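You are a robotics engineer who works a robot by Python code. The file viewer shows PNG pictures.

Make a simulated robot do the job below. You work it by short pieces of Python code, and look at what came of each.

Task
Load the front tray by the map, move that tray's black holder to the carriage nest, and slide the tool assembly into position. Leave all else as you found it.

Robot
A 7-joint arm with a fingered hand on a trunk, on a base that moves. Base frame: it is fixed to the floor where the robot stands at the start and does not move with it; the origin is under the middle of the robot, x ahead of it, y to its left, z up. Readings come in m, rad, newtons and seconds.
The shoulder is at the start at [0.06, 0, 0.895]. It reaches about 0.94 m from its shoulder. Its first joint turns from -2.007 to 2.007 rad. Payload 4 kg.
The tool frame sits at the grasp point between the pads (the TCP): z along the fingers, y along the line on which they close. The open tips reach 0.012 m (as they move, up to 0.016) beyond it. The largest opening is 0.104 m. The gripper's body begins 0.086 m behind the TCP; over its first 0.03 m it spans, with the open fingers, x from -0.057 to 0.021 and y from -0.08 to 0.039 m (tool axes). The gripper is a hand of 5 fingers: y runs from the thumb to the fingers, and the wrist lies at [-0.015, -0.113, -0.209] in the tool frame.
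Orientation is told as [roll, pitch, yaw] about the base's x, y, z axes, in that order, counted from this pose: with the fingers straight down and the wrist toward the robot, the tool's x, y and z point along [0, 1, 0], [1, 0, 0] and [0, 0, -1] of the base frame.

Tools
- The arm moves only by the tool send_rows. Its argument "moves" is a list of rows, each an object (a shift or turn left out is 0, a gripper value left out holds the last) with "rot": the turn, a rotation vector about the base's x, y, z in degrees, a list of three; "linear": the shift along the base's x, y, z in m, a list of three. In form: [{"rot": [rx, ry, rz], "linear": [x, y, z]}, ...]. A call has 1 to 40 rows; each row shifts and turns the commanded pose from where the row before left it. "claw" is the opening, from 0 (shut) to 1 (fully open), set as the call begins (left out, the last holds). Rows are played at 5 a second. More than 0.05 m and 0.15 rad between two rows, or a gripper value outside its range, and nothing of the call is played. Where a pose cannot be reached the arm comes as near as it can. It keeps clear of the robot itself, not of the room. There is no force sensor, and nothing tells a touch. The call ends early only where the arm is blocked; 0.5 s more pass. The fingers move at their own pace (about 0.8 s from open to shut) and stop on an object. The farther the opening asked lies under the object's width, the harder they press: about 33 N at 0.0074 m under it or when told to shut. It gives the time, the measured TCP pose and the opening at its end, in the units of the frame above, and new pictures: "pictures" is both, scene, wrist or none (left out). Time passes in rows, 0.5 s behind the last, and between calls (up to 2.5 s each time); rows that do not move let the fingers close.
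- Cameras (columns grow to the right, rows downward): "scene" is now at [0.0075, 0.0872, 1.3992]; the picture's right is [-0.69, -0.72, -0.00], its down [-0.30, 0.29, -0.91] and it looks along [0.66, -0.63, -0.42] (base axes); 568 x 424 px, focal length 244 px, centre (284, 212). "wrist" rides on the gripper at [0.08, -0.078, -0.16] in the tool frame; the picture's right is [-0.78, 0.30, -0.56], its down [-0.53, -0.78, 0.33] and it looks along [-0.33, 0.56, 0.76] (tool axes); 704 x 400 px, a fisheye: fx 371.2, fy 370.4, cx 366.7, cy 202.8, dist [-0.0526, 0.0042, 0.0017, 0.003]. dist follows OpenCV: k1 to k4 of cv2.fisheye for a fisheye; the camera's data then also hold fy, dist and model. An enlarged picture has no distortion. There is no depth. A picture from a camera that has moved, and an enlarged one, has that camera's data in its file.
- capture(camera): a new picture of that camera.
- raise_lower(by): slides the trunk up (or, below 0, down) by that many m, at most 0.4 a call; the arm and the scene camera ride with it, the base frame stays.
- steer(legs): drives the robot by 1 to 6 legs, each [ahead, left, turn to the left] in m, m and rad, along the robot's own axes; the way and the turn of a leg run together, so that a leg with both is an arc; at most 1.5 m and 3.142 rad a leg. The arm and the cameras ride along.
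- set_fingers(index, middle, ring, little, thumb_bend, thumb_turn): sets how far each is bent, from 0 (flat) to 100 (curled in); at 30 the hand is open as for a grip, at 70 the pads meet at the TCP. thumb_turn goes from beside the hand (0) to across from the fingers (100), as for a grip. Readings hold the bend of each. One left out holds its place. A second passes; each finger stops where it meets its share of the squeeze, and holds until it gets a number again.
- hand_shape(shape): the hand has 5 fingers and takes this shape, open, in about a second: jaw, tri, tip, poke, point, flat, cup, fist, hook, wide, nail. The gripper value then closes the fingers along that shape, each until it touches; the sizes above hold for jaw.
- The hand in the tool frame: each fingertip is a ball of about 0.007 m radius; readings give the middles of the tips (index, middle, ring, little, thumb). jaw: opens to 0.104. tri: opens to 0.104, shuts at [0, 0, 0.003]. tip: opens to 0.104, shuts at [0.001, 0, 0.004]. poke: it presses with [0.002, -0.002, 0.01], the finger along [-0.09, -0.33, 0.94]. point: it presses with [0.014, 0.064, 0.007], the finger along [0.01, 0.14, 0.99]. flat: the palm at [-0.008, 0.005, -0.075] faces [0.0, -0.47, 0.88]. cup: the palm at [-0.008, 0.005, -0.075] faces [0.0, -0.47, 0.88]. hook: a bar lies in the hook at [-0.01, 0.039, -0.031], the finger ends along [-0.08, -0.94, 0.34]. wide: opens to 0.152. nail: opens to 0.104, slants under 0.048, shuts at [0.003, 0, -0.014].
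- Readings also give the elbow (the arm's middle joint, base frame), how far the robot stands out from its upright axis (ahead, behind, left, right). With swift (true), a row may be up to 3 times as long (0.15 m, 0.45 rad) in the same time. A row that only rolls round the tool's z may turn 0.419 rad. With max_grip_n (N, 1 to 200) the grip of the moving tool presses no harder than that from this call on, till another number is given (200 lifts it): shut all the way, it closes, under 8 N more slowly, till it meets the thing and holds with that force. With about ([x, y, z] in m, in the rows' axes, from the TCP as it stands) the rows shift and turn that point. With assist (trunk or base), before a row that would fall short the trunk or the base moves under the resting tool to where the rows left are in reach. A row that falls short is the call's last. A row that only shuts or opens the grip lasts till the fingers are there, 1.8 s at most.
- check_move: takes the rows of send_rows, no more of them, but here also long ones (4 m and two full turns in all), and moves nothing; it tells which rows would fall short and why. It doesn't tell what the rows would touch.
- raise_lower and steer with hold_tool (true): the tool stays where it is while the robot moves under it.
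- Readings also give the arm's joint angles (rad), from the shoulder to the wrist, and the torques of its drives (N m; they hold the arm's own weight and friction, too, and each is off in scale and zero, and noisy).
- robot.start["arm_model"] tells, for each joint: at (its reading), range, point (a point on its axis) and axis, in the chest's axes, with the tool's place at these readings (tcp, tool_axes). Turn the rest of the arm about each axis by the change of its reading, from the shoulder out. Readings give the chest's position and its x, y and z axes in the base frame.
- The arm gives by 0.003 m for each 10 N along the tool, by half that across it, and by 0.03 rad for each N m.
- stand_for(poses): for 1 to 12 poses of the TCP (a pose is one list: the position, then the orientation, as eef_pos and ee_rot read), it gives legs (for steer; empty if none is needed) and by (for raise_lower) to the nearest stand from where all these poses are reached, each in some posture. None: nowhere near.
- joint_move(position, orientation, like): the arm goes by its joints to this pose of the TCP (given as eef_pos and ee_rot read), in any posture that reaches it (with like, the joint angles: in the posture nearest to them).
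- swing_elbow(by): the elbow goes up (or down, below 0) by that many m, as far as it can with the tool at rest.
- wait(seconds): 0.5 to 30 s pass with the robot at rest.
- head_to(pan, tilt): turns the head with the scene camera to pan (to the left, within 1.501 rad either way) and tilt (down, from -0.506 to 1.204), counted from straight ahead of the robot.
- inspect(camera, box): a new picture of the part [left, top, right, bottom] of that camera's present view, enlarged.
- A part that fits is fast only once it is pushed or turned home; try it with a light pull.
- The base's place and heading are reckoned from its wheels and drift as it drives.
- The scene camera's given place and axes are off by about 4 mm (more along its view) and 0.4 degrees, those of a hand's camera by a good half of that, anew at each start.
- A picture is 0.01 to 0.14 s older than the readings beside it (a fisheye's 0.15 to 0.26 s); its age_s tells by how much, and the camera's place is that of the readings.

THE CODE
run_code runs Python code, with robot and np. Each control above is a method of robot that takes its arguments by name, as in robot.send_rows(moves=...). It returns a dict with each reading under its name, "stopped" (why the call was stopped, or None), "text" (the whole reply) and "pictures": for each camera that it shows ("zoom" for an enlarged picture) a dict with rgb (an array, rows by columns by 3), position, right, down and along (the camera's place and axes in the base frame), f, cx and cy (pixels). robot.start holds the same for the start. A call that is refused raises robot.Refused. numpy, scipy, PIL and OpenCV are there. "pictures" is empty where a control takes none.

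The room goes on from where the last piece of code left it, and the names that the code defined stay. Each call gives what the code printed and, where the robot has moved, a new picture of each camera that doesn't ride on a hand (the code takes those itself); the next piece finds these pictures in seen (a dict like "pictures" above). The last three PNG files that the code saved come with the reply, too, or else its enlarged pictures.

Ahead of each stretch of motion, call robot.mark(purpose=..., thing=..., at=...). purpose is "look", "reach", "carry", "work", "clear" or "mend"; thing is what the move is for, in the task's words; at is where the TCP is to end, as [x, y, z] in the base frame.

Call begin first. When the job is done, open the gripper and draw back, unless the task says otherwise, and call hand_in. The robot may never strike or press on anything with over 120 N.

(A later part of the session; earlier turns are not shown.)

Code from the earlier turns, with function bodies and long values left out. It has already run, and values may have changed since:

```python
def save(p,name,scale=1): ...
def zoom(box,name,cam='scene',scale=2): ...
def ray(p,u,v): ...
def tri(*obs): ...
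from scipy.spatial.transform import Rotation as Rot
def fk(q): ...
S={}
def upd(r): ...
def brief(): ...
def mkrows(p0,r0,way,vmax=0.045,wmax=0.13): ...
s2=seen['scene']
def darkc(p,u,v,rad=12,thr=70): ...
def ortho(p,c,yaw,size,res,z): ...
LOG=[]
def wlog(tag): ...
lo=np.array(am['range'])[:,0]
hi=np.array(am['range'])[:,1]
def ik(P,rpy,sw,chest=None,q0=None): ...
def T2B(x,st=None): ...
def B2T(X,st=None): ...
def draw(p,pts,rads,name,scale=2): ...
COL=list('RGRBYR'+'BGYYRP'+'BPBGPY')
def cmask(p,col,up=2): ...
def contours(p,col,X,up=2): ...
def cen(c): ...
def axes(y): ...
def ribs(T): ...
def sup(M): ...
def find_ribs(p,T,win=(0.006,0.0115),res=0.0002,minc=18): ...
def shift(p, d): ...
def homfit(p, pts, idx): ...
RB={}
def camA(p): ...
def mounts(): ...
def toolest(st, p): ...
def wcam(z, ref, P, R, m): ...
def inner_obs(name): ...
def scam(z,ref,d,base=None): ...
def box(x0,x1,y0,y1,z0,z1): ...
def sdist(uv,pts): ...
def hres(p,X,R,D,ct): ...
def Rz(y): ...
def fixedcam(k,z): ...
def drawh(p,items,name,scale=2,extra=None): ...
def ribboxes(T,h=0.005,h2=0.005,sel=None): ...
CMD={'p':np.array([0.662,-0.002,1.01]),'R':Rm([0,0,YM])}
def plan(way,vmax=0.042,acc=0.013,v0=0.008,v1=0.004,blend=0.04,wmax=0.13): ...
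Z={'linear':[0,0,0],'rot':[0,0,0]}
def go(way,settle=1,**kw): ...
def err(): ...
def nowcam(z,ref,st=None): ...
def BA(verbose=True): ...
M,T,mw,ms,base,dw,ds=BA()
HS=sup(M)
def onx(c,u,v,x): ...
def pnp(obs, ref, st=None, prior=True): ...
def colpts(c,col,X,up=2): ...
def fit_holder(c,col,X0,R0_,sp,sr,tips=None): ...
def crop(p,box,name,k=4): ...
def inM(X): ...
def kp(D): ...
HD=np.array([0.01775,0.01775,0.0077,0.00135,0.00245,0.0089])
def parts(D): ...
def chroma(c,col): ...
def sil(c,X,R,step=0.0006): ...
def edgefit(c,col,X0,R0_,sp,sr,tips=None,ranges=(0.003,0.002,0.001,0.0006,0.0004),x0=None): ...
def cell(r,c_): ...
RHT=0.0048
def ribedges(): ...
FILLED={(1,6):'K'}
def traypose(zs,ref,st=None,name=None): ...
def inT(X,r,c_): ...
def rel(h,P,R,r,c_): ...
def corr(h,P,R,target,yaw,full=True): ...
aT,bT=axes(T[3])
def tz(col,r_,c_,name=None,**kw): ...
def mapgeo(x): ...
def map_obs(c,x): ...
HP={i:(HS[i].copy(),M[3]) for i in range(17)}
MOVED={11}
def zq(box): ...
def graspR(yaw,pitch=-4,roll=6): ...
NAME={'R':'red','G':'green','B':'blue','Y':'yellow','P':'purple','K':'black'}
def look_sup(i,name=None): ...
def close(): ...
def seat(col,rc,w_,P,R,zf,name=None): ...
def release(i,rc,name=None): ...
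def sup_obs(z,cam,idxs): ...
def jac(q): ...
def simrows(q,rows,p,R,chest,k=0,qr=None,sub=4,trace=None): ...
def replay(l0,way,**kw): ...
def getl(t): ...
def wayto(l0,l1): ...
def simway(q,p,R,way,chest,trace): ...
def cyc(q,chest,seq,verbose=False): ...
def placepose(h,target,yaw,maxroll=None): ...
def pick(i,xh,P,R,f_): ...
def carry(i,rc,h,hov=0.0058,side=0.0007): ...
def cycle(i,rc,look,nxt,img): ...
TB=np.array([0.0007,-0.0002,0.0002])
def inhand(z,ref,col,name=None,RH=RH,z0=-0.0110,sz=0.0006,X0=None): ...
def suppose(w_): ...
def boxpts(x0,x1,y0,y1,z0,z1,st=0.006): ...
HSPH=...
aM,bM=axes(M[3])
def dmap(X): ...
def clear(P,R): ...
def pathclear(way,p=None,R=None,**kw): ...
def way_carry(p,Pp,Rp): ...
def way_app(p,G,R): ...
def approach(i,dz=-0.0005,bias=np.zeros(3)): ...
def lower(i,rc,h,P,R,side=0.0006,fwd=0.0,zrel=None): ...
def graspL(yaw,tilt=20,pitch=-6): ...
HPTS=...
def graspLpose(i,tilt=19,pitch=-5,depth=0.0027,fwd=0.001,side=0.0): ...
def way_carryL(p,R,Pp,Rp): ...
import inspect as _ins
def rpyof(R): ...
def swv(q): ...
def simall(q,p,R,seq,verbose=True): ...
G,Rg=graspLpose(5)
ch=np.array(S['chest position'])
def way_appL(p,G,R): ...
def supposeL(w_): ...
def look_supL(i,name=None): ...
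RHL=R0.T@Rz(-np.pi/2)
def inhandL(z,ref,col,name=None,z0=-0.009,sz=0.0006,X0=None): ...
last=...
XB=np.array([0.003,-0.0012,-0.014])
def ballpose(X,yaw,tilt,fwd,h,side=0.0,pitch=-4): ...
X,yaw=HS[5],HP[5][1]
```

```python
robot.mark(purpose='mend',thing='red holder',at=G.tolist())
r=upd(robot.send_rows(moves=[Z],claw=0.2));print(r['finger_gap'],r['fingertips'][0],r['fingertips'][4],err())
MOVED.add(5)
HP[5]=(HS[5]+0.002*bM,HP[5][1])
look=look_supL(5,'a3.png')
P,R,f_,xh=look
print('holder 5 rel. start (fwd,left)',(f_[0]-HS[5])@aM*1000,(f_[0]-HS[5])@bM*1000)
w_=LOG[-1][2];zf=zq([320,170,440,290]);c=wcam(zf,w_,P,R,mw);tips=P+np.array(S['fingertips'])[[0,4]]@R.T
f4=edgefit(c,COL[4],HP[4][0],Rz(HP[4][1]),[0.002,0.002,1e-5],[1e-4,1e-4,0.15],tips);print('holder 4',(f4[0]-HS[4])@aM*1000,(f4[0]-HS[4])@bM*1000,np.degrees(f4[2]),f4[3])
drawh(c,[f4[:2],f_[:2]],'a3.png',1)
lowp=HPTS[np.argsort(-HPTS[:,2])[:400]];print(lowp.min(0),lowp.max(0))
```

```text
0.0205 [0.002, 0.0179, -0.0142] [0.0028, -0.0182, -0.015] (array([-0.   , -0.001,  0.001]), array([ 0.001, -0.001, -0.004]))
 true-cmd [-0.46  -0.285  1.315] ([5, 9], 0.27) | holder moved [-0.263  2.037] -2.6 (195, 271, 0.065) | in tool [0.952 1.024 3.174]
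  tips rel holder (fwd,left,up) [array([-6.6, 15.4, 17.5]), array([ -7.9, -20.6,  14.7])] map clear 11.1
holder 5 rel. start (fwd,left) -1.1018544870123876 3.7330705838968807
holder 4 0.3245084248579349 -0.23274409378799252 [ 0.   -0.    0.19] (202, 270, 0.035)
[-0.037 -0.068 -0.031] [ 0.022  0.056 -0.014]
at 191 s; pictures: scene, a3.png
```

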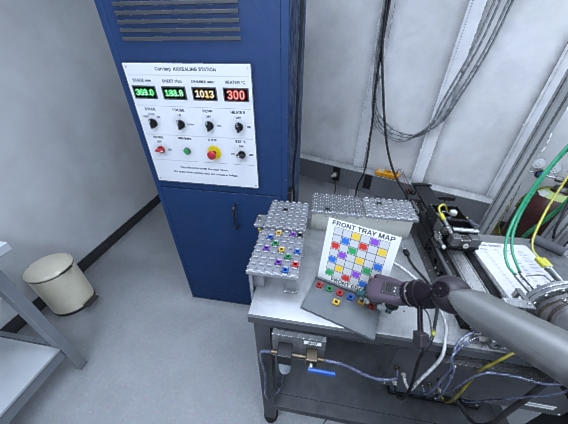

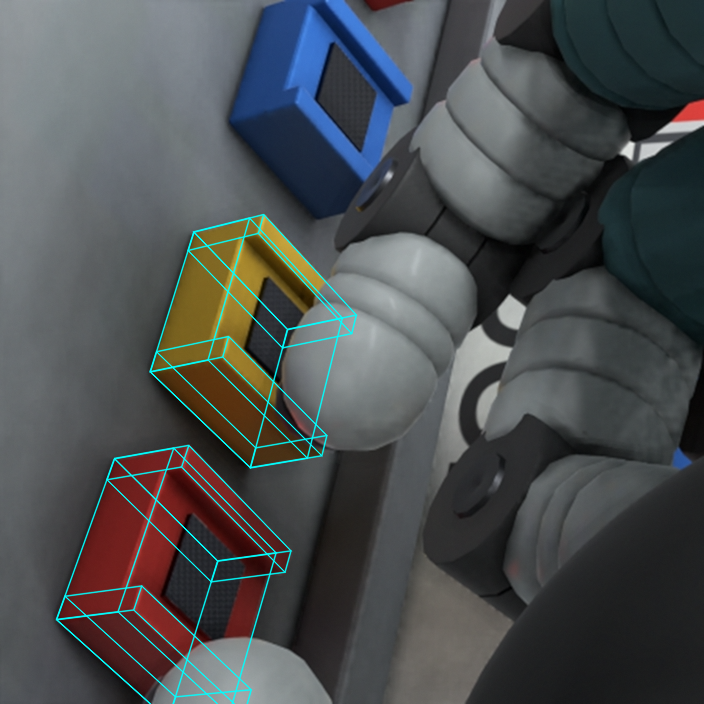

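```python
HP[5]=(f_[0].copy(),HP[5][1]);X5=f_[0].copy();yaw=HP[5][1]
BL=np.array([-0.0004,-0.0003,0.0017])
XI=np.array([0.0025,0.0177,-0.014])   # index ball with claw 0.2
def idxpose(X,yaw,tilt,fwd,left,h,pitch=-4):
    R=graspL(yaw,tilt,pitch);a,b=axes(yaw)
    return X+[0,0,0.00135+h]-fwd*a+left*b-R@XI,R
P1,R1=idxpose(X5,yaw,22,0.0035,0.0150,0.0075);P2,_=idxpose(X5,yaw,22,0.0025,0.0122,0.0042)
way=[(P1-BL,R1,0.002),(P2-BL,R1)];print(pathclear(way,v0=0.004,v1=0.001,acc=0.001).round(4))
r=go(way,settle=3,v0=0.004,v1=0.001,acc=0.001);print(r['fingertips'][0],r['fingertips'][4],r['joint torques'],err())
HP[5]=(X5-0.002*bM,yaw)
look=look_supL(5,'a3.png');print((look[2][0]-HS[5])@np.c_[aM,bM]*1000)
```

```text
[0.01  0.01  0.01  0.009 0.009 0.009 0.009 0.009 0.009 0.008 0.008 0.008 0.008 0.008 0.008 0.007 0.007 0.007 0.007 0.006 0.006 0.006 0.006 0.006]
[0.002, 0.0179, -0.0142] [0.0028, -0.0182, -0.015] [0.15, -13.47, 4.7, -4.45, 0.24, -0.48, 0.02] (array([-0.   , -0.002,  0.   ]), array([ 0.004,  0.001, -0.001]))
 true-cmd [ 0.057 -1.302  1.194] ([5, 9], 0.3) | holder moved [ 0.123 -1.244] -1.8 (202, 272, 0.061) | in tool [ 1.853  2.834 -9.415]
  tips rel holder (fwd,left,up) [array([-1.9, 14.7,  5.4]), array([ -3. , -21.3,   3.3])] map clear 5.9
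[-0.463  0.658]
at 194 s; pictures: scene, a3.png
```

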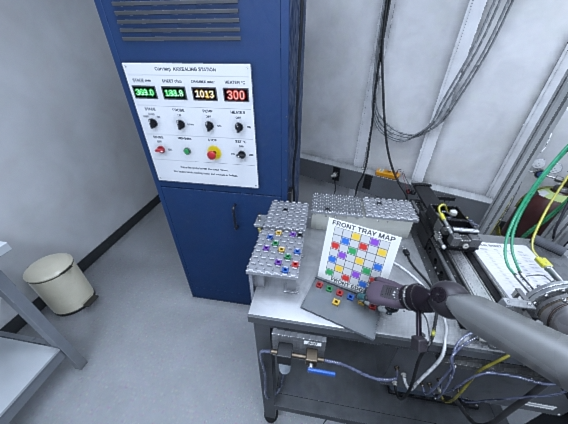

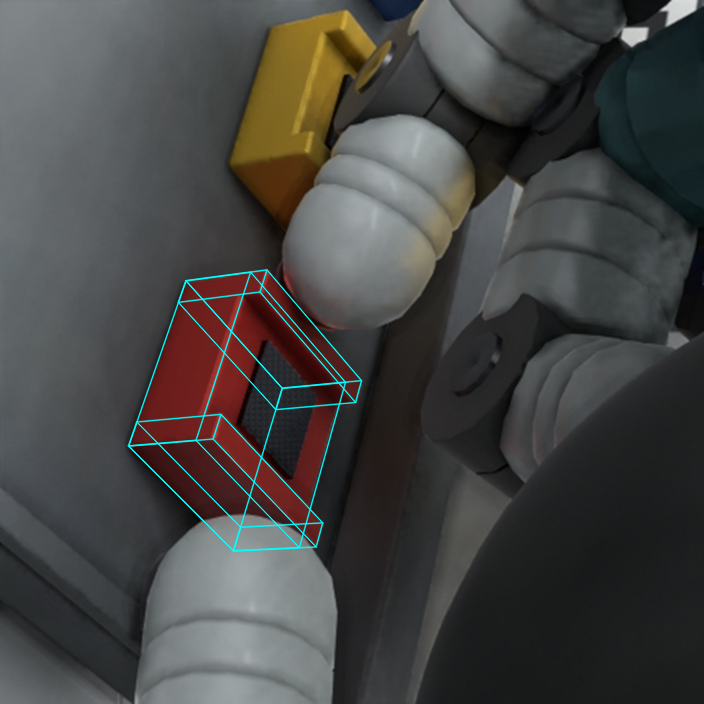

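```python
close()
def slide_way(p,R,yaw,d=0.024,tilt=-3,left=0.0,rise=0.001,pitch=-4):
    a,b=axes(yaw);B=p+R@XB;R2=graspL(yaw,tilt,pitch)
    return B-d*a+left*b+[0,0,rise]-R2@XB,R2
robot.mark(purpose='carry',thing='red holder',at=cell(7,3).tolist())
P2,R2=slide_way(CMD['p'],CMD['R'],yaw,d=0.026,tilt=-3)
way=[(P2,R2)];print(pathclear(way).round(4))
r=go(way,settle=2,v0=0.015,v1=0.012,acc=0.012);print(r['finger_gap'],r['fingertips'][0],r['fingertips'][4],err(),r['joint angles'])
w_=wlog('c');P,R,e=supposeL(w_);zf=zq([320,190,440,310]);xh=((P+R@XB)*[1,1,0]+[0,0,M[2]]-P)@R
h=inhandL(zf,w_,COL[5],'a3.png',z0=xh[2],sz=0.0005)
print('slid',xh*1000,h[0]*1000,np.degrees(h[2]).round(1),h[3],'true-cmd',(P-CMD['p'])*1000,e,'clear',clear(P,R))
```

```text
closed t 194.7 0.0132 [0.0032, 0.0131, -0.0142] [0.0022, -0.0156, -0.0153] [73.0, 96.0, 99.0, 99.0, 50.0, 100.0]
[0.006 0.006 0.006 0.006 0.006 0.006 0.006 0.006 0.006 0.007 0.007 0.007 0.007 0.008 0.008 0.008 0.008 0.009 0.009 0.009 0.009 0.009 0.009 0.009]
0.0067 [0.0038, 0.0074, -0.0149] [0.0028, -0.0109, -0.0165] (array([-0.001, -0.001,  0.001]), array([-0.001,  0.   ,  0.003])) [1.442, 0.997, 1.337, 1.894, -0.318, 0.869, -1.23]
slid [ 2.735 -1.558 -8.843] [ 0.315  3.04  -9.161] [ 6.  -3.  -5.7] (91, 270, 0.024) true-cmd [-0.708 -0.278  1.832] ([2, 9], 0.16) clear 0.009998555315396099
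at 197 s; pictures: scene, a3.png
```

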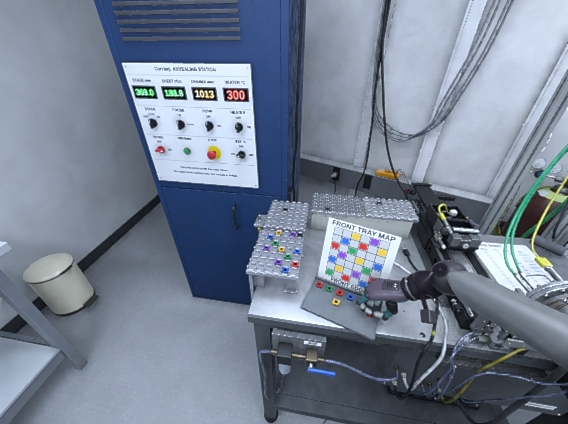

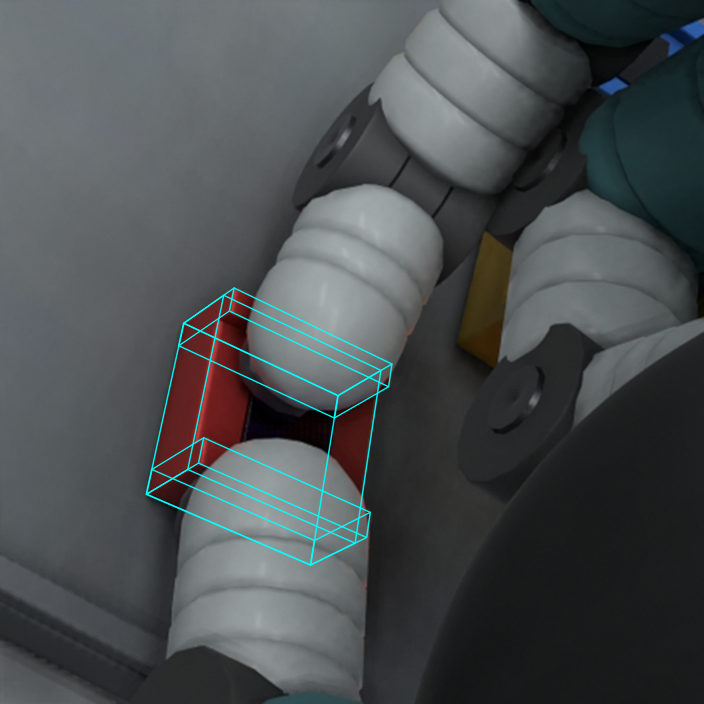

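```python
HP[5]=(P+R@h[0],yaw);HP[5][0][2]=M[2]
robot.mark(purpose='mend',thing='red holder',at=CMD['p'].tolist())
r=go([(CMD['p']+[0,0,0.002]+0.002*bM,None)],settle=1,claw=0.235);print(r['finger_gap'],r['fingertips'][0],r['fingertips'][4],err())
look=look_supL(5,'a3.png');print((look[2][0]-HS[5])@np.c_[aM,bM]*1000)
```

```text
0.0254 [0.0017, 0.0206, -0.0146] [0.0031, -0.0199, -0.0151] (array([-0.   ,  0.   ,  0.002]), array([-0.002,  0.   ,  0.002]))
 true-cmd [-0.947 -0.523  0.787] ([2, 9], 0.17) | holder moved [0.811 1.484] 6.7 (222, 271, 0.083) | in tool [ 0.021  2.943 -7.715]
  tips rel holder (fwd,left,up) [array([-1.3, 17.1,  8.1]), array([ -2.7, -23.3,   6. ])] map clear 10.3
[-27.829   3.253]
at 198 s; pictures: scene, a3.png
```

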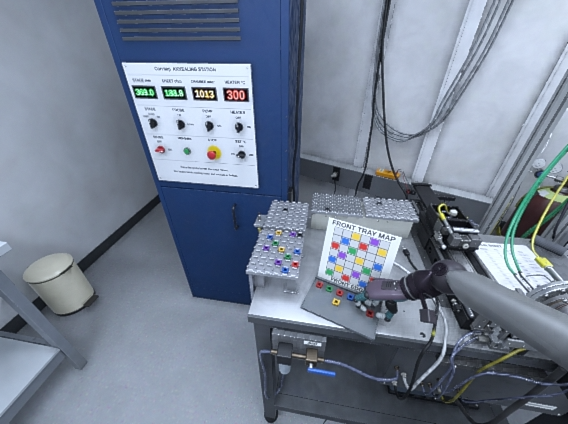

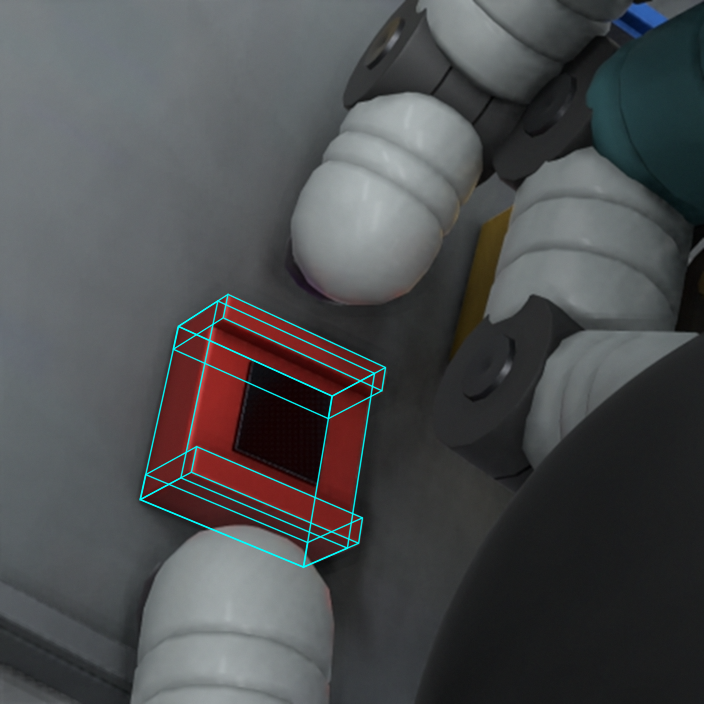

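```python
P,R,f_,xh=look;X5=f_[0].copy();yaw5=HP[5][1]+f_[2][2];HP[5]=(X5,yaw5)
XHL=np.array([0.0010,-0.0008,-0.0102])
R2=graspL(yaw5,-4,-4);P2=X5-R2@XHL-np.array([-0.0007,-0.0004,0.0013]);print((P2-CMD['p'])*1000,clear(P2,R2))
r=go([(P2,R2)],settle=3,v0=0.004,v1=0.002,acc=0.002)
look=look_supL(5,'a3.png');P,R,f_,xh=look
assert -0.0118<xh[2]<-0.0092 and abs(xh[1]+0.0008)<0.0025
close()
robot.mark(purpose='carry',thing='red holder',at=cell(7,3).tolist())
p=CMD['p'].copy();r=go([(p-0.003*aM+[0,0,0.014],None)],settle=3,v0=0.005,v1=0.003,acc=0.003)
w_=wlog('c');zf=zq([320,190,440,310]);h=inhandL(zf,w_,COL[5],'a4.png',z0=-0.0088,sz=0.0008)
print(' lifted',r['finger_gap'],r['fingertips'][0],r['fingertips'][4],h[0]*1000,np.degrees(h[2]).round(1),h[3],err())
```

```text
[ 1.862  3.247 -2.789] 0.0038455622020026285
 true-cmd [0.189 0.051 1.428] ([1, 7], 0.13) | holder moved [-0.016  0.149] -0.0 (201, 270, 0.071) | in tool [  1.717  -1.41  -10.062]
  tips rel holder (fwd,left,up) [array([ 0.7, 21.2,  4.2]), array([ -1.1, -18.8,   3.9])] map clear 4.3
 closed t 201.7 0.0127 [0.0032, 0.0132, -0.0127] [0.0028, -0.0156, -0.0149] [73.0, 96.0, 99.0, 100.0, 50.0, 100.0]
 lifted 0.0125 [0.0032, 0.0132, -0.0127] [0.0028, -0.0156, -0.0149] [ 1.65  -1.347 -9.42 ] [ 1.8 -5.3  0.1] (149, 270, 0.046) (array([ 0.001, -0.   ,  0.001]), array([-0.004, -0.001, -0.002]))
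at 203 s; pictures: scene, a3.png, a4.png
```

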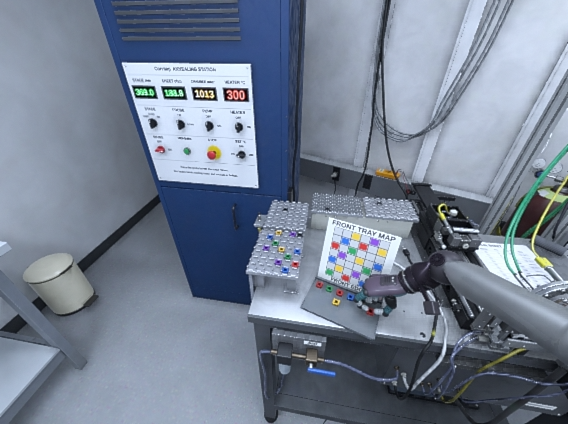

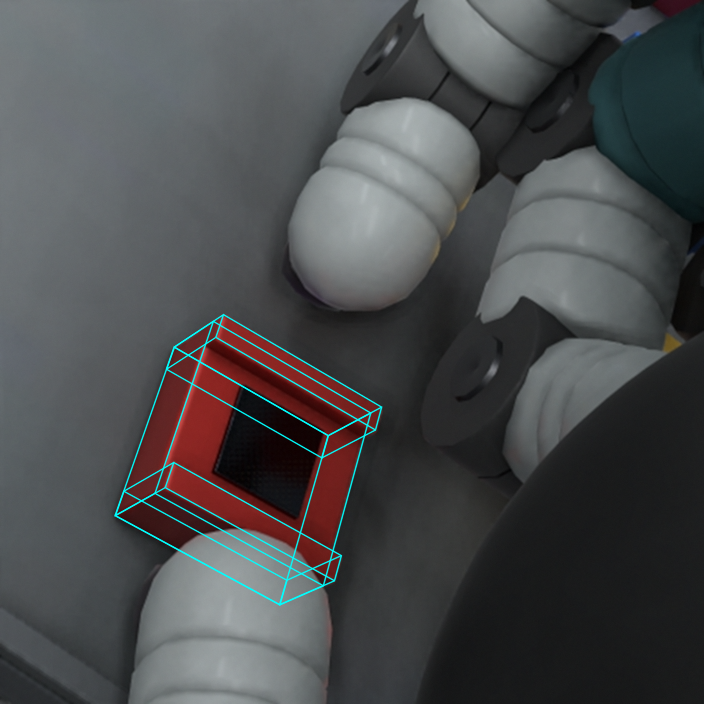

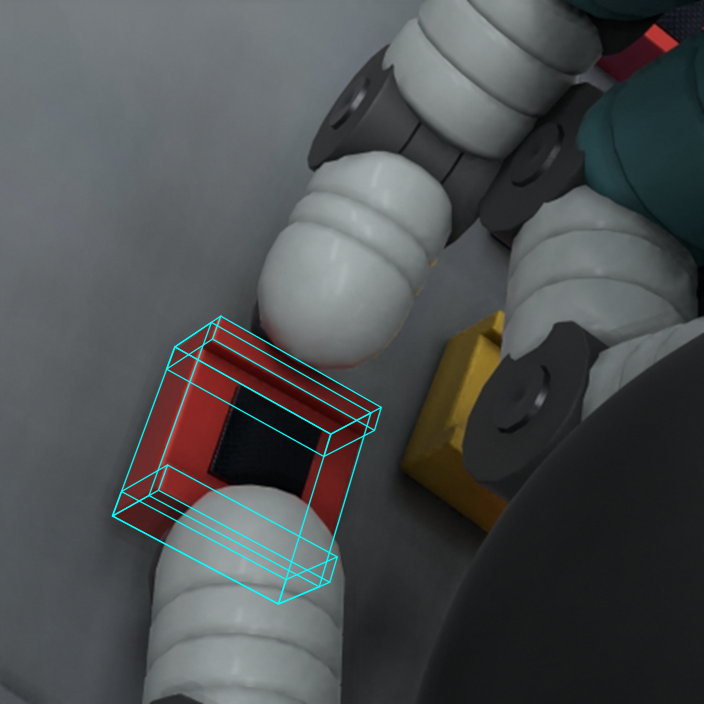

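```python
zs=zoom([350,280,410,330],'a4.png',scale=2)
zw=zoom([300,160,460,400],'a5.png',cam='wrist',scale=1)
sref=robot.capture(camera='scene')['pictures']['scene']
print(zs['rgb'].shape,zw['rgb'].shape,np.allclose(sref['position'],s2['position'],atol=0.003),sref['position'],s2['position'],ms,ds[2])
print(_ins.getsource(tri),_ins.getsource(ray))
```

```text
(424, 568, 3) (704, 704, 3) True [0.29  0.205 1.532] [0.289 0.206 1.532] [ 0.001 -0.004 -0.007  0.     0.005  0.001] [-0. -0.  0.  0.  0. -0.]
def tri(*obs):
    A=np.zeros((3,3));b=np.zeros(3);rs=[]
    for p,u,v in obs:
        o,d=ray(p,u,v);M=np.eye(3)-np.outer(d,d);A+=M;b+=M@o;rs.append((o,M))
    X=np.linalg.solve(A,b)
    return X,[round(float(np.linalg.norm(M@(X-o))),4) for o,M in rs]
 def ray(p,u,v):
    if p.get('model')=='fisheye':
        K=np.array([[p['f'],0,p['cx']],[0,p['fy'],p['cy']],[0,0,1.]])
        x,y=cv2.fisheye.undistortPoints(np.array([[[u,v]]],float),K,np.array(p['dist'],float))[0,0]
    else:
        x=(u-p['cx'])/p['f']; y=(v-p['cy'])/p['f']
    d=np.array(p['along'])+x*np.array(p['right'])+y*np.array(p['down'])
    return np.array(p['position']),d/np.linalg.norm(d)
at 203 s; pictures: a4.png, a5.png
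```

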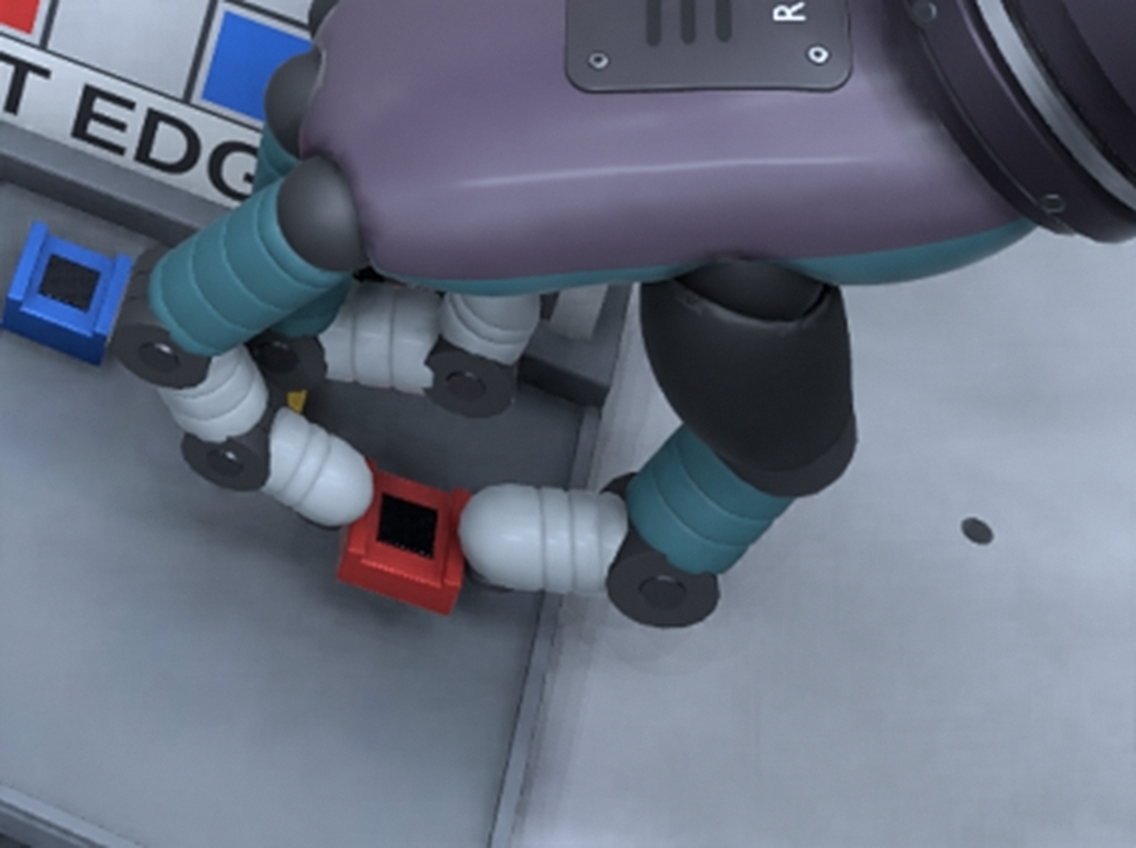

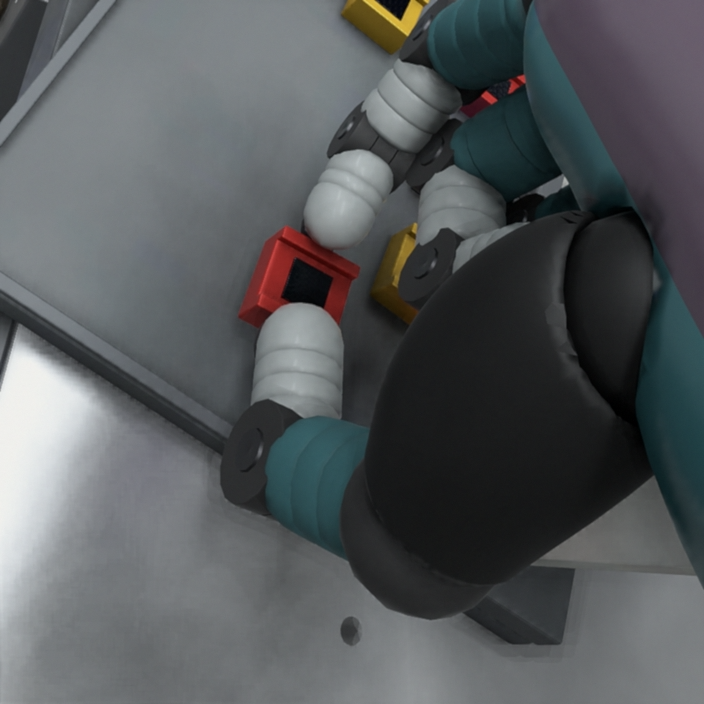

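```python
w_=LOG[-1][2];P,R,e=supposeL(w_);cw=wcam(zw,w_,P,R,mw);cs=scam(zs,sref,ms+ds[2])
# shift the scene camera so that it agrees on the holder
Xh=P+R@h[0];o,d=ray(cs,407/2-0.25,526/2-0.25);cs['position']=cs['position']+(Xh-o)-d*((Xh-o)@d)
for nm,a_,b_ in (('holder',(407,526),(308,284)),('thumbIP',(662,591),(251,449)),('idxDIP',(226,457),(346,130)),('thumb ball',(505,536),(298,343)),('idx ball',(330,483),(337,215)),('midDIP',(463,383),(425,262))):
    X,e=tri((cs,a_[0]/2-0.25,a_[1]/2-0.25),(cw,*b_));print(nm,((X-P)@R*1000).round(1),e)
```

```text
holder [  2.3  -1.2 -10.2] [0.0, 0.0]
thumbIP [  9.  -37.6 -23.2] [0.0001, 0.0001]
idxDIP [  8.7  29.2 -17.7] [0.0006, 0.0006]
thumb ball [  3.3 -15.1 -16.4] [0.0003, 0.0003]
idx ball [  3.7  12.4 -15.3] [0.0, 0.0]
midDIP [ -2.   -1.4 -40.8] [0.0003, 0.0003]
at 203 s; pictures: 602_zoom.png, 603_zoom.png
```

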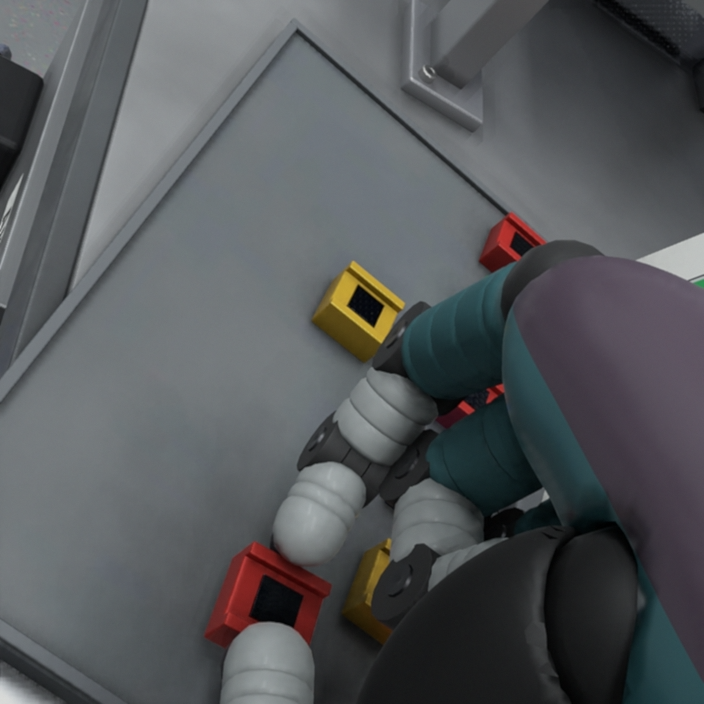

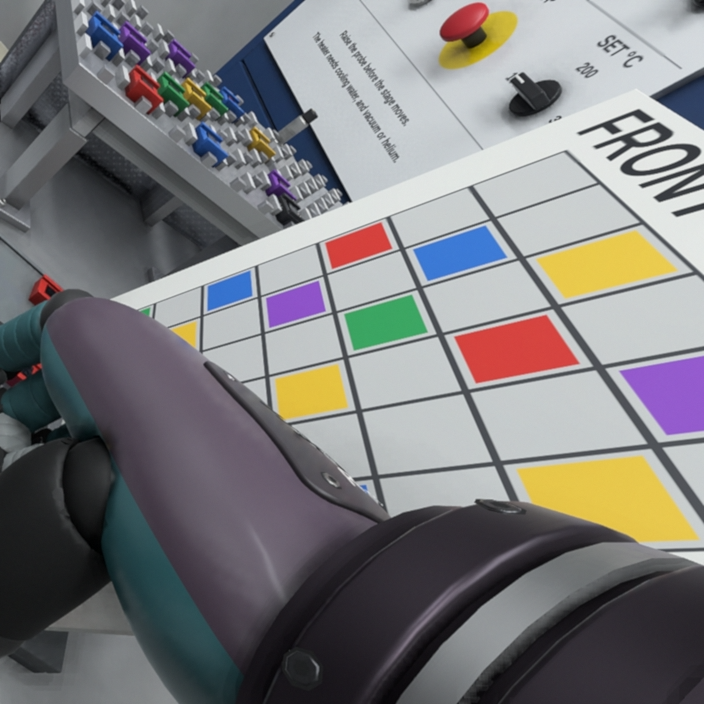

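```python
def way_carryL(p,R,Pp,Rp):
    way=[(p-0.008*aM+[0,0,0.02],None,0.012)] if p[2]<0.915 else []
    way+=[(p-0.022*aM+[0,0,0.055 if p[1]>0.03 else 0.04],graspL(-0.438,4,-4),0.04)]
    if p[1]>0.03: way+=[([min(p[0]-0.025,0.745),p[1]+0.015,1.03],graspL(-0.4,4,-4),0.03)]
    else: way+=[([0.705,0.11,1.03],graspL(-0.35,4,-4),0.06)]
    way+=[([0.745,0.235,1.04],graspL(-0.2,0,-4),0.05)]
    return way+[(Pp+[0,0,0.028],Rp,0.025),(Pp,Rp)]
def trayclear(way,p=None,R=None):
    sv=dict(CMD)
    if p is not None: CMD['p'],CMD['R']=p,R
    rows,_,_=plan(way);p,R=CMD['p'].copy(),CMD['R'];CMD.update(sv);out=[]
    pts=np.r_[HPTS,[[0.009*sx,0.009*sy,0] for sx in(-1,1) for sy in(-1,1)]]
    for r_ in rows:
        for _ in range(2):
            p=p+np.array(r_['linear'])/2;R=Rot.from_rotvec(np.array(r_['rot'])/2,degrees=True).as_matrix()@R
            D=p+pts@R.T-T[:3];q=np.stack([np.abs(D@aT)-0.105,np.abs(D@bT)-0.083,D[:,2]-0.0045],-1)
            out.append((np.linalg.norm(np.maximum(q,0),axis=-1)+np.minimum(q.max(-1),0)).min())
    return np.array(out)
def carryL(i,rc,h,hov=0.0058,side=0.0,run=True):
    Pp,Rp=placepose(h,cell(*rc)+[0,0,hov]+side*bT,T[3]);Pp=Pp-TB
    way=way_carryL(CMD['p'],CMD['R'],Pp,Rp);tr=[];simway(np.array(S['joint angles']),CMD['p'],CMD['R'],way,ch,tr);tr=np.array(tr);E=np.array([fk(x)[2][3]+ch for x in tr])
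    print(' map',pathclear(way).min().round(4),'tray',trayclear(way).round(3)[::3],'elbow min',E.min(0),'lim',np.minimum(tr-lo,hi-tr).min().round(2),'q6',np.abs(tr[:,5]).min().round(2))
    if not run: return
    robot.mark(purpose='carry',thing=NAME[COL[i]]+' holder',at=(Pp-[0,0,0.005]).tolist())
    r=go(way,settle=3,v0=0.005,v1=0.003,acc=0.008);print('t',r['time_s'],'gap',r['finger_gap'],'q',r['joint angles'])
    HP.pop(i,None);assert r['finger_gap']>0.008
hn=(h[0]+[0.0003,0,-0.0003],Rot.from_rotvec(np.radians([2.5,-7.5,0.2])).as_matrix()@RHL)
print(TB);carryL(5,(7,3),hn,run=False)
```

```text
[ 0.001 -0.     0.   ]
 map 0.0116 tray [ 0.145  0.143  0.118  0.075  0.045  0.03   0.029  0.024  0.004 -0.006] elbow min [ 0.32  -0.24   1.233] lim 0.38 q6 0.81
at 203 s; pictures: none, as the robot has not moved
```

```python
def tzL(col,r_,c_,name=None,**kw):
    w_=wlog('t'); zf=zq([320,190,440,310]); zt_=zq([250,20,560,330])
    h=inhandL(zf,w_,col,**kw);P,R,d,e=traypose([zt_,zf],w_)
    print(' hand',h[0]*1000,np.degrees(h[2]).round(1),h[3],'| true-cmd',(P-CMD['p'])*1000,'true-read',(P-S['eef_pos'])*1000,e,'| rel',*rel(h,P,R,r_,c_))
    if name: drawh(wcam(zf,w_,P,R,mw),[(P+R@h[0],R@h[1])],name,scale=1,extra=RB(r_,c_))
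    return h,P,R,w_,zf
carryL(5,(7,3),hn)
w_=wlog('t');save(w_,'a1.png',2)
```

```text
 map 0.0116 tray [ 0.145  0.143  0.118  0.075  0.045  0.03   0.029  0.024  0.004 -0.006] elbow min [ 0.32  -0.24   1.233] lim 0.38 q6 0.81
t 207.9 gap 0.0119 q [0.538, 0.88, 1.253, 1.464, -0.215, 0.995, -0.906]
at 208 s; pictures: scene, a1.png
```

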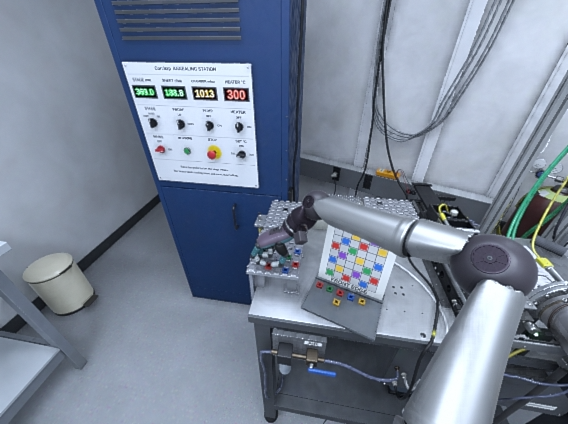

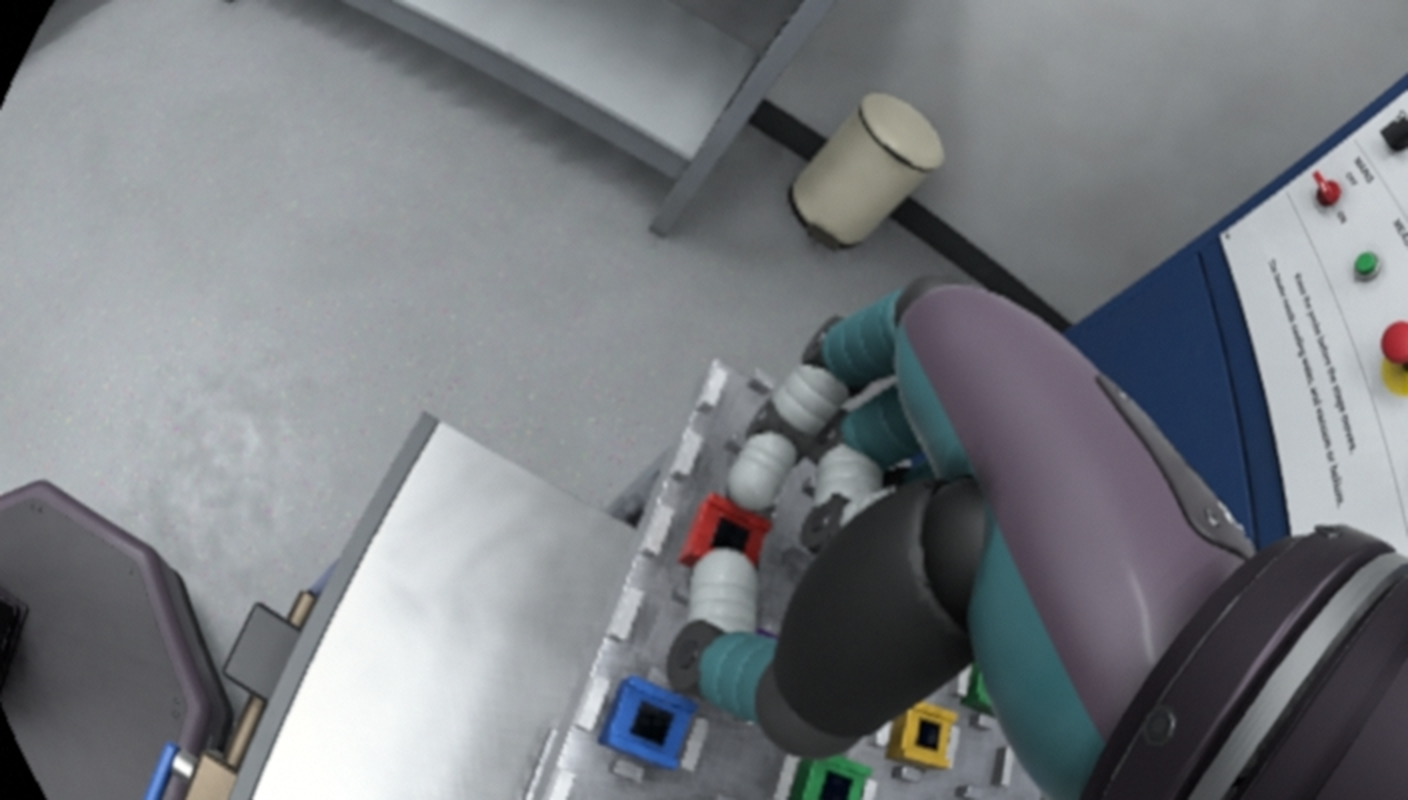

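```python
def RB(r_,c_): return ribboxes(T,RHT,RHT,sel=lambda i,j:abs(i-(r_-0.75))<1.5 and abs(j-(c_-0.75))<1.5)
def tzL(col,r_,c_,name=None,**kw):
    w_=wlog('t'); zf=zq([320,190,440,310]); zt_=zq([270,150,520,400])
    h=inhandL(zf,w_,col,**kw);P,R,d,e=traypose([zt_,zf],w_)
    print(' hand',h[0]*1000,np.degrees(h[2]).round(1),h[3],'| true-cmd',(P-CMD['p'])*1000,'true-read',(P-S['eef_pos'])*1000,e,'| rel',*rel(h,P,R,r_,c_))
    if name: drawh(wcam(zf,w_,P,R,mw),[(P+R@h[0],R@h[1])],name,scale=1,extra=RB(r_,c_))
    return h,P,R,w_,zf
h,P,R,w_,zf=tzL(COL[5],7,3,'a3.png',z0=-0.0095,sz=0.0006)
save(zf,'a2.png',1)
zs=zoom([248,245,288,285],'a4.png',scale=2)
```

```text
hand [ 1.593 -1.515 -9.542] [ 1.8 -9.5  0.3] (148, 270, 0.04) | true-cmd [1.96  1.055 1.14 ] true-read [ 0.956  2.489 -1.016] (149, 0.124) | rel [1.56 1.29 6.51] [ 0.7 -2.2 -0.3]
at 208 s; pictures: a3.png, a2.png, a4.png
```

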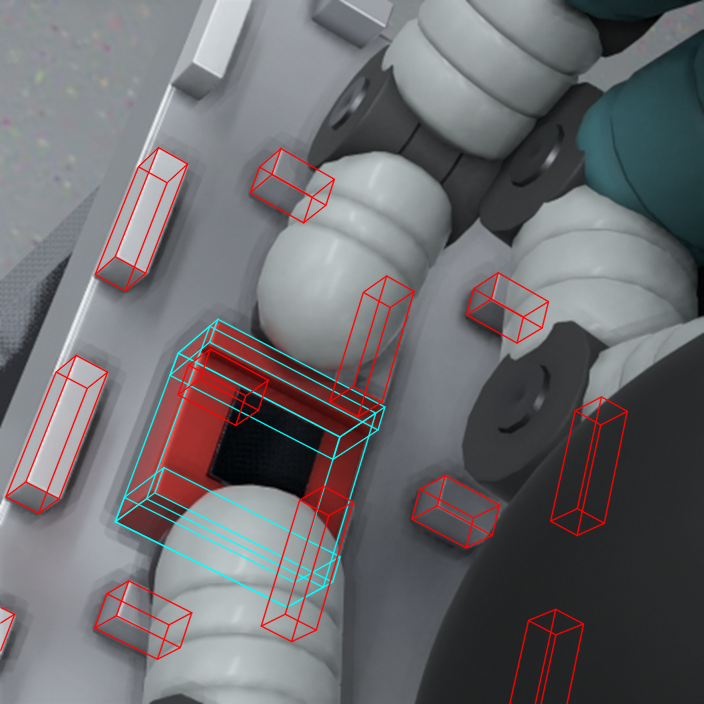

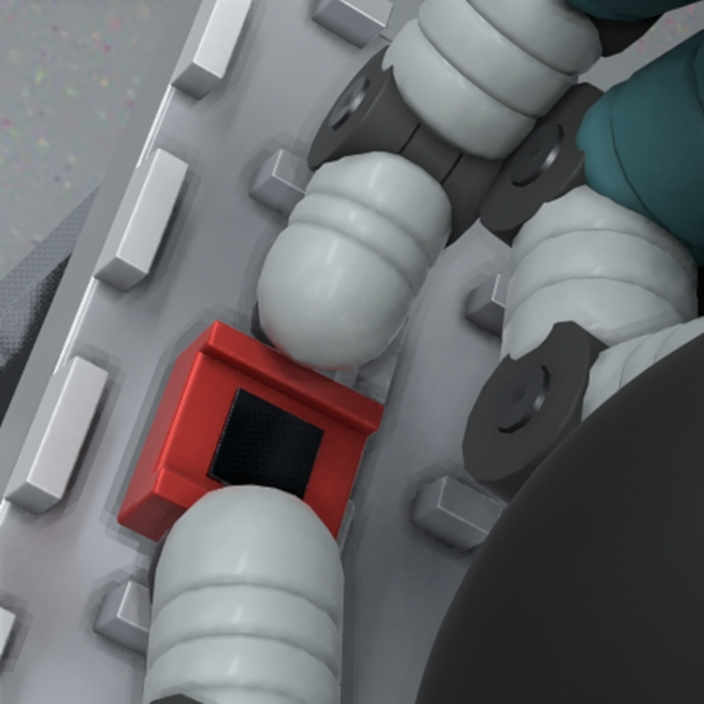

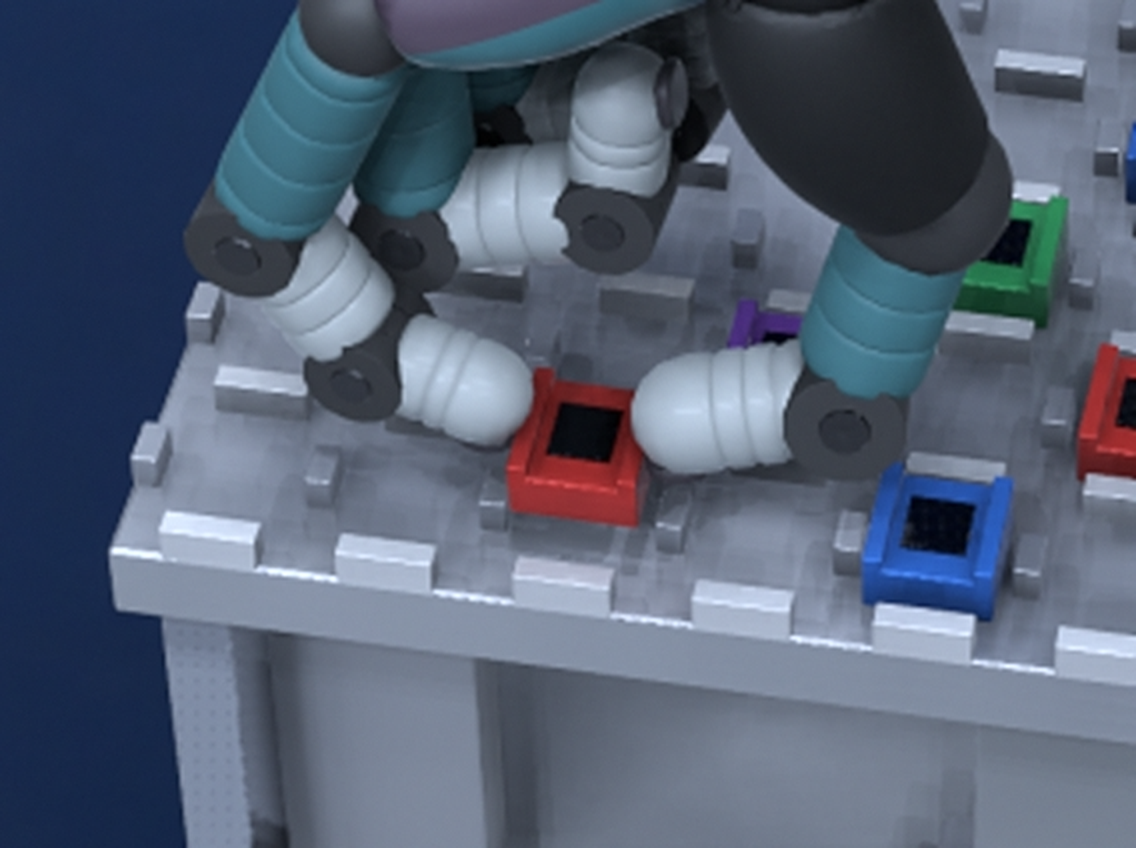

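```python
def lowerL(i,rc,h,P,R,side=0.0001,fwd=0.0,zm=0.8,name='a3.png'):
    (a_,b_,z_),E=rel(h,P,R,*rc)
    dP=(fwd-a_/1000)*aT*0.7+(side-b_/1000)*bT*0.7;dP[2]=(zm-z_)/1000-0.0003
    r=go([(CMD['p']+dP,None)],settle=3,v0=0.003,v1=0.002,acc=0.002)
    h,P,R,_,_=tzL(COL[i],*rc,name,z0=h[0][2],sz=0.0004)
    (a_,b_,z_),E=rel(h,P,R,*rc)
    return h,P,R,(abs(a_)<2.6 and abs(b_)<1.5 and z_<2.2 and abs(E[0])<8 and abs(E[1])<10)
h,P,R,ok=lowerL(5,(7,3),h,P,R);print(ok)
zs=zoom([248,245,288,285],'a4.png',scale=2)
```

```text
hand [ 1.611 -1.515 -9.549] [ 2.2 -9.8  0.5] (150, 270, 0.042) | true-cmd [ 1.234 -0.561  1.222] true-read [1.146 0.977 0.156] (112, 0.098) | rel [-0.04 -1.26  0.59] [ 0.4 -2.5 -0.5]
True
at 209 s; pictures: scene, a3.png, a4.png
```

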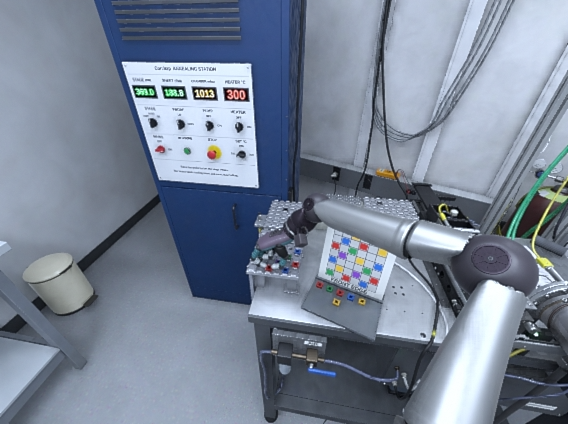

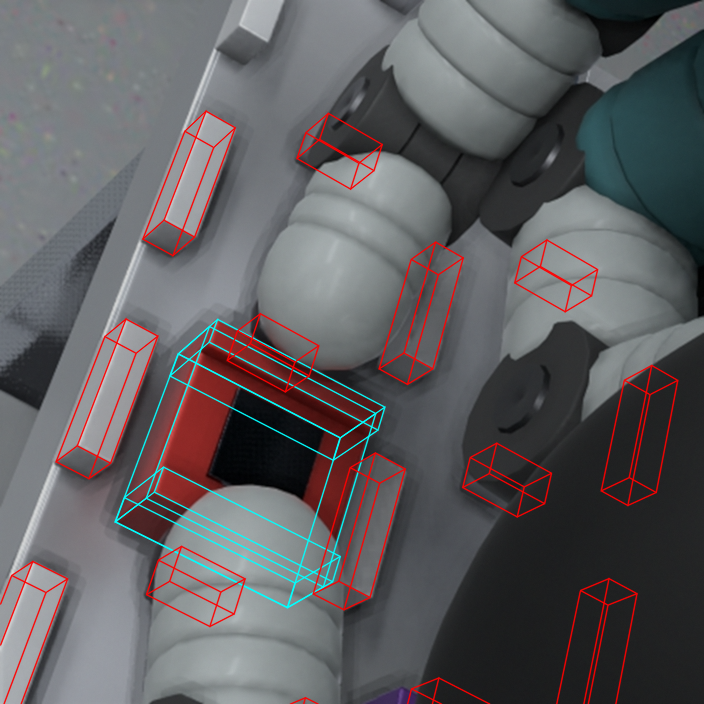

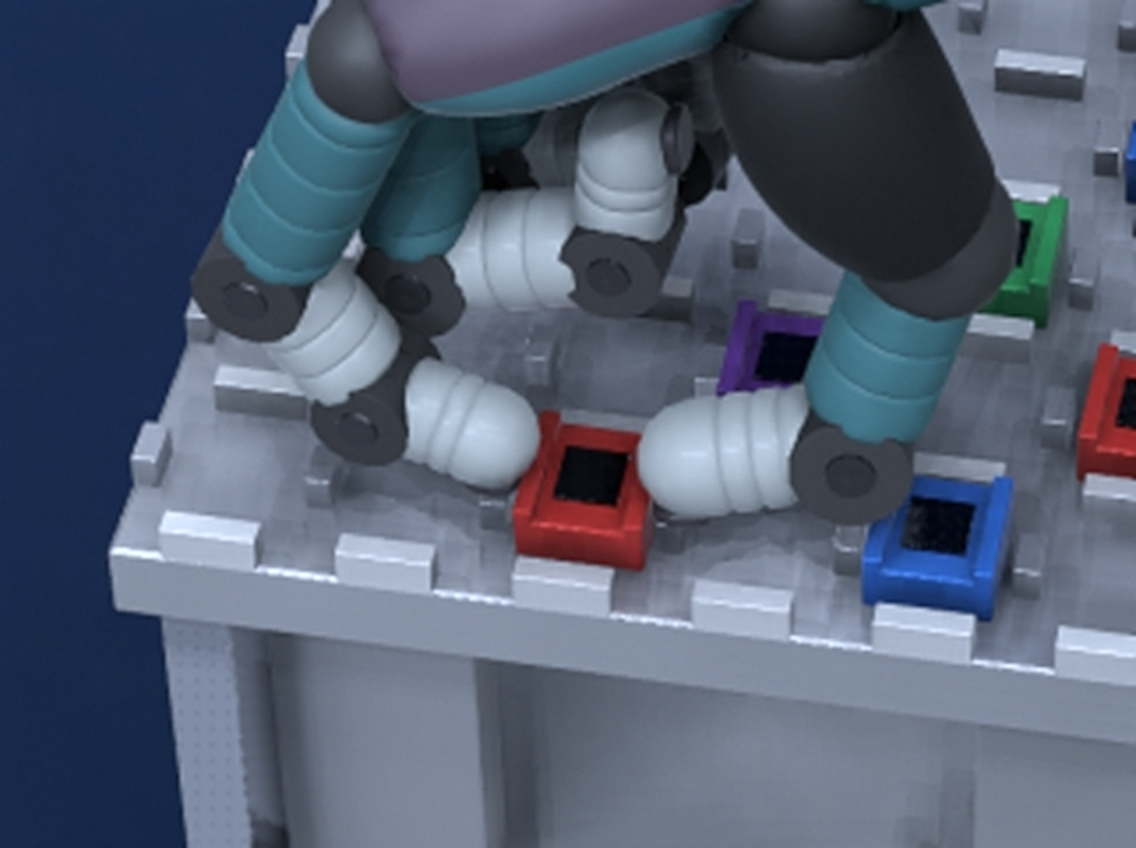

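```python
def releaseL(i,rc,name=None,claw=0.2):
    robot.mark(purpose='clear',thing=NAME[COL[i]]+' holder',at=(CMD['p']+[0,0,0.028]).tolist())
    r=upd(robot.send_rows(moves=[Z],claw=claw));FILLED[rc]=COL[i]
    w_=wlog('r');zf=zq([320,190,440,310]);P,R,d,e=traypose([zq([270,150,520,400]),zf],w_)
    print(' released t',r['time_s'],r['finger_gap'],'true-cmd',(P-CMD['p'])*1000,e)
    f_=seat(COL[i],rc,w_,P,R,zf,name)
    return f_ is not None and np.abs(f_[2][:2]).max()<0.1
def way_appL(p,G,R):
    way=[([p[0]-0.002,p[1],1.032],None,0.015)] if p[2]<1.02 else []
    if G[1]<0.09: way+=[([0.735,0.2,1.04],graspL(-0.3,10,-4),0.06)]
    else: way+=[([0.76,0.21,1.04],graspL(-0.3,12,-4),0.05)]
    return way+[(G-0.04*aM+[0,0,0.115],R,0.05),(G-0.008*aM+[0,0,0.024],R,0.012),(G,R)]
def approachL(i,run=True,hidx=0.0046,left=0.0152):
    X,yaw=HP[i];G,R=idxpose(X,yaw,22,0.002,left,hidx);G=G-BL
    way=way_appL(CMD['p'],G,R);tr=[];simway(np.array(S['joint angles']),CMD['p'],CMD['R'],way,ch,tr);tr=np.array(tr);E=np.array([fk(x)[2][3]+ch for x in tr])
    pc,tc=pathclear(way),trayclear(way)
    print(' map',pc.min().round(4),pc[:-12].min().round(4),'tray',tc.round(3)[::3],'elbow min',E.min(0),'lim',np.minimum(tr-lo,hi-tr).min().round(2),'q6',np.abs(tr[:,5]).min().round(2))
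    if not run: return
    assert pc.min()>0.004 and tc[8:].min()>0.01
    robot.mark(purpose='reach',thing=NAME[COL[i]]+' holder',at=G.tolist())
    r=go(way,settle=3,claw=0.2,v1=0.002);print('t',r['time_s'],'gap',r['finger_gap'],r['fingertips'][0],r['fingertips'][4],'q',r['joint angles'])
ok=releaseL(5,(7,3),'a2.png');assert ok
approachL(4)
look=look_supL(4,'a3.png')
```

```text
released t 210.5 0.021 true-cmd [ 1.14  -0.462  1.303] (112, 0.119)
 seat (7, 3) [ 0.3 -1.1  0. ] tilt [-0.6  0.9 -3.3] (180, 269, 0.048)
 map 0.0045 0.0418 tray [-0.008  0.015  0.027  0.031  0.042  0.062  0.098  0.118  0.121  0.123] elbow min [ 0.289 -0.222  1.26 ] lim 0.26 q6 0.37
t 215.2 gap 0.0212 [0.0031, 0.0174, -0.0144] [0.0035, -0.019, -0.0157] q [1.457, 0.899, 1.349, 2.091, -0.456, 0.372, -1.295]
 true-cmd [ 0.578 -1.174  0.925] ([3, 7], 0.2) | holder moved [ 0.335 -0.519] 0.7 (203, 272, 0.046) | in tool [ 2.849  2.205 -9.728]
  tips rel holder (fwd,left,up) [array([-2. , 14.9,  5.3]), array([ -2.9, -21.5,   3.8])] map clear 3.8
at 215 s; pictures: scene, a2.png, a3.png
```

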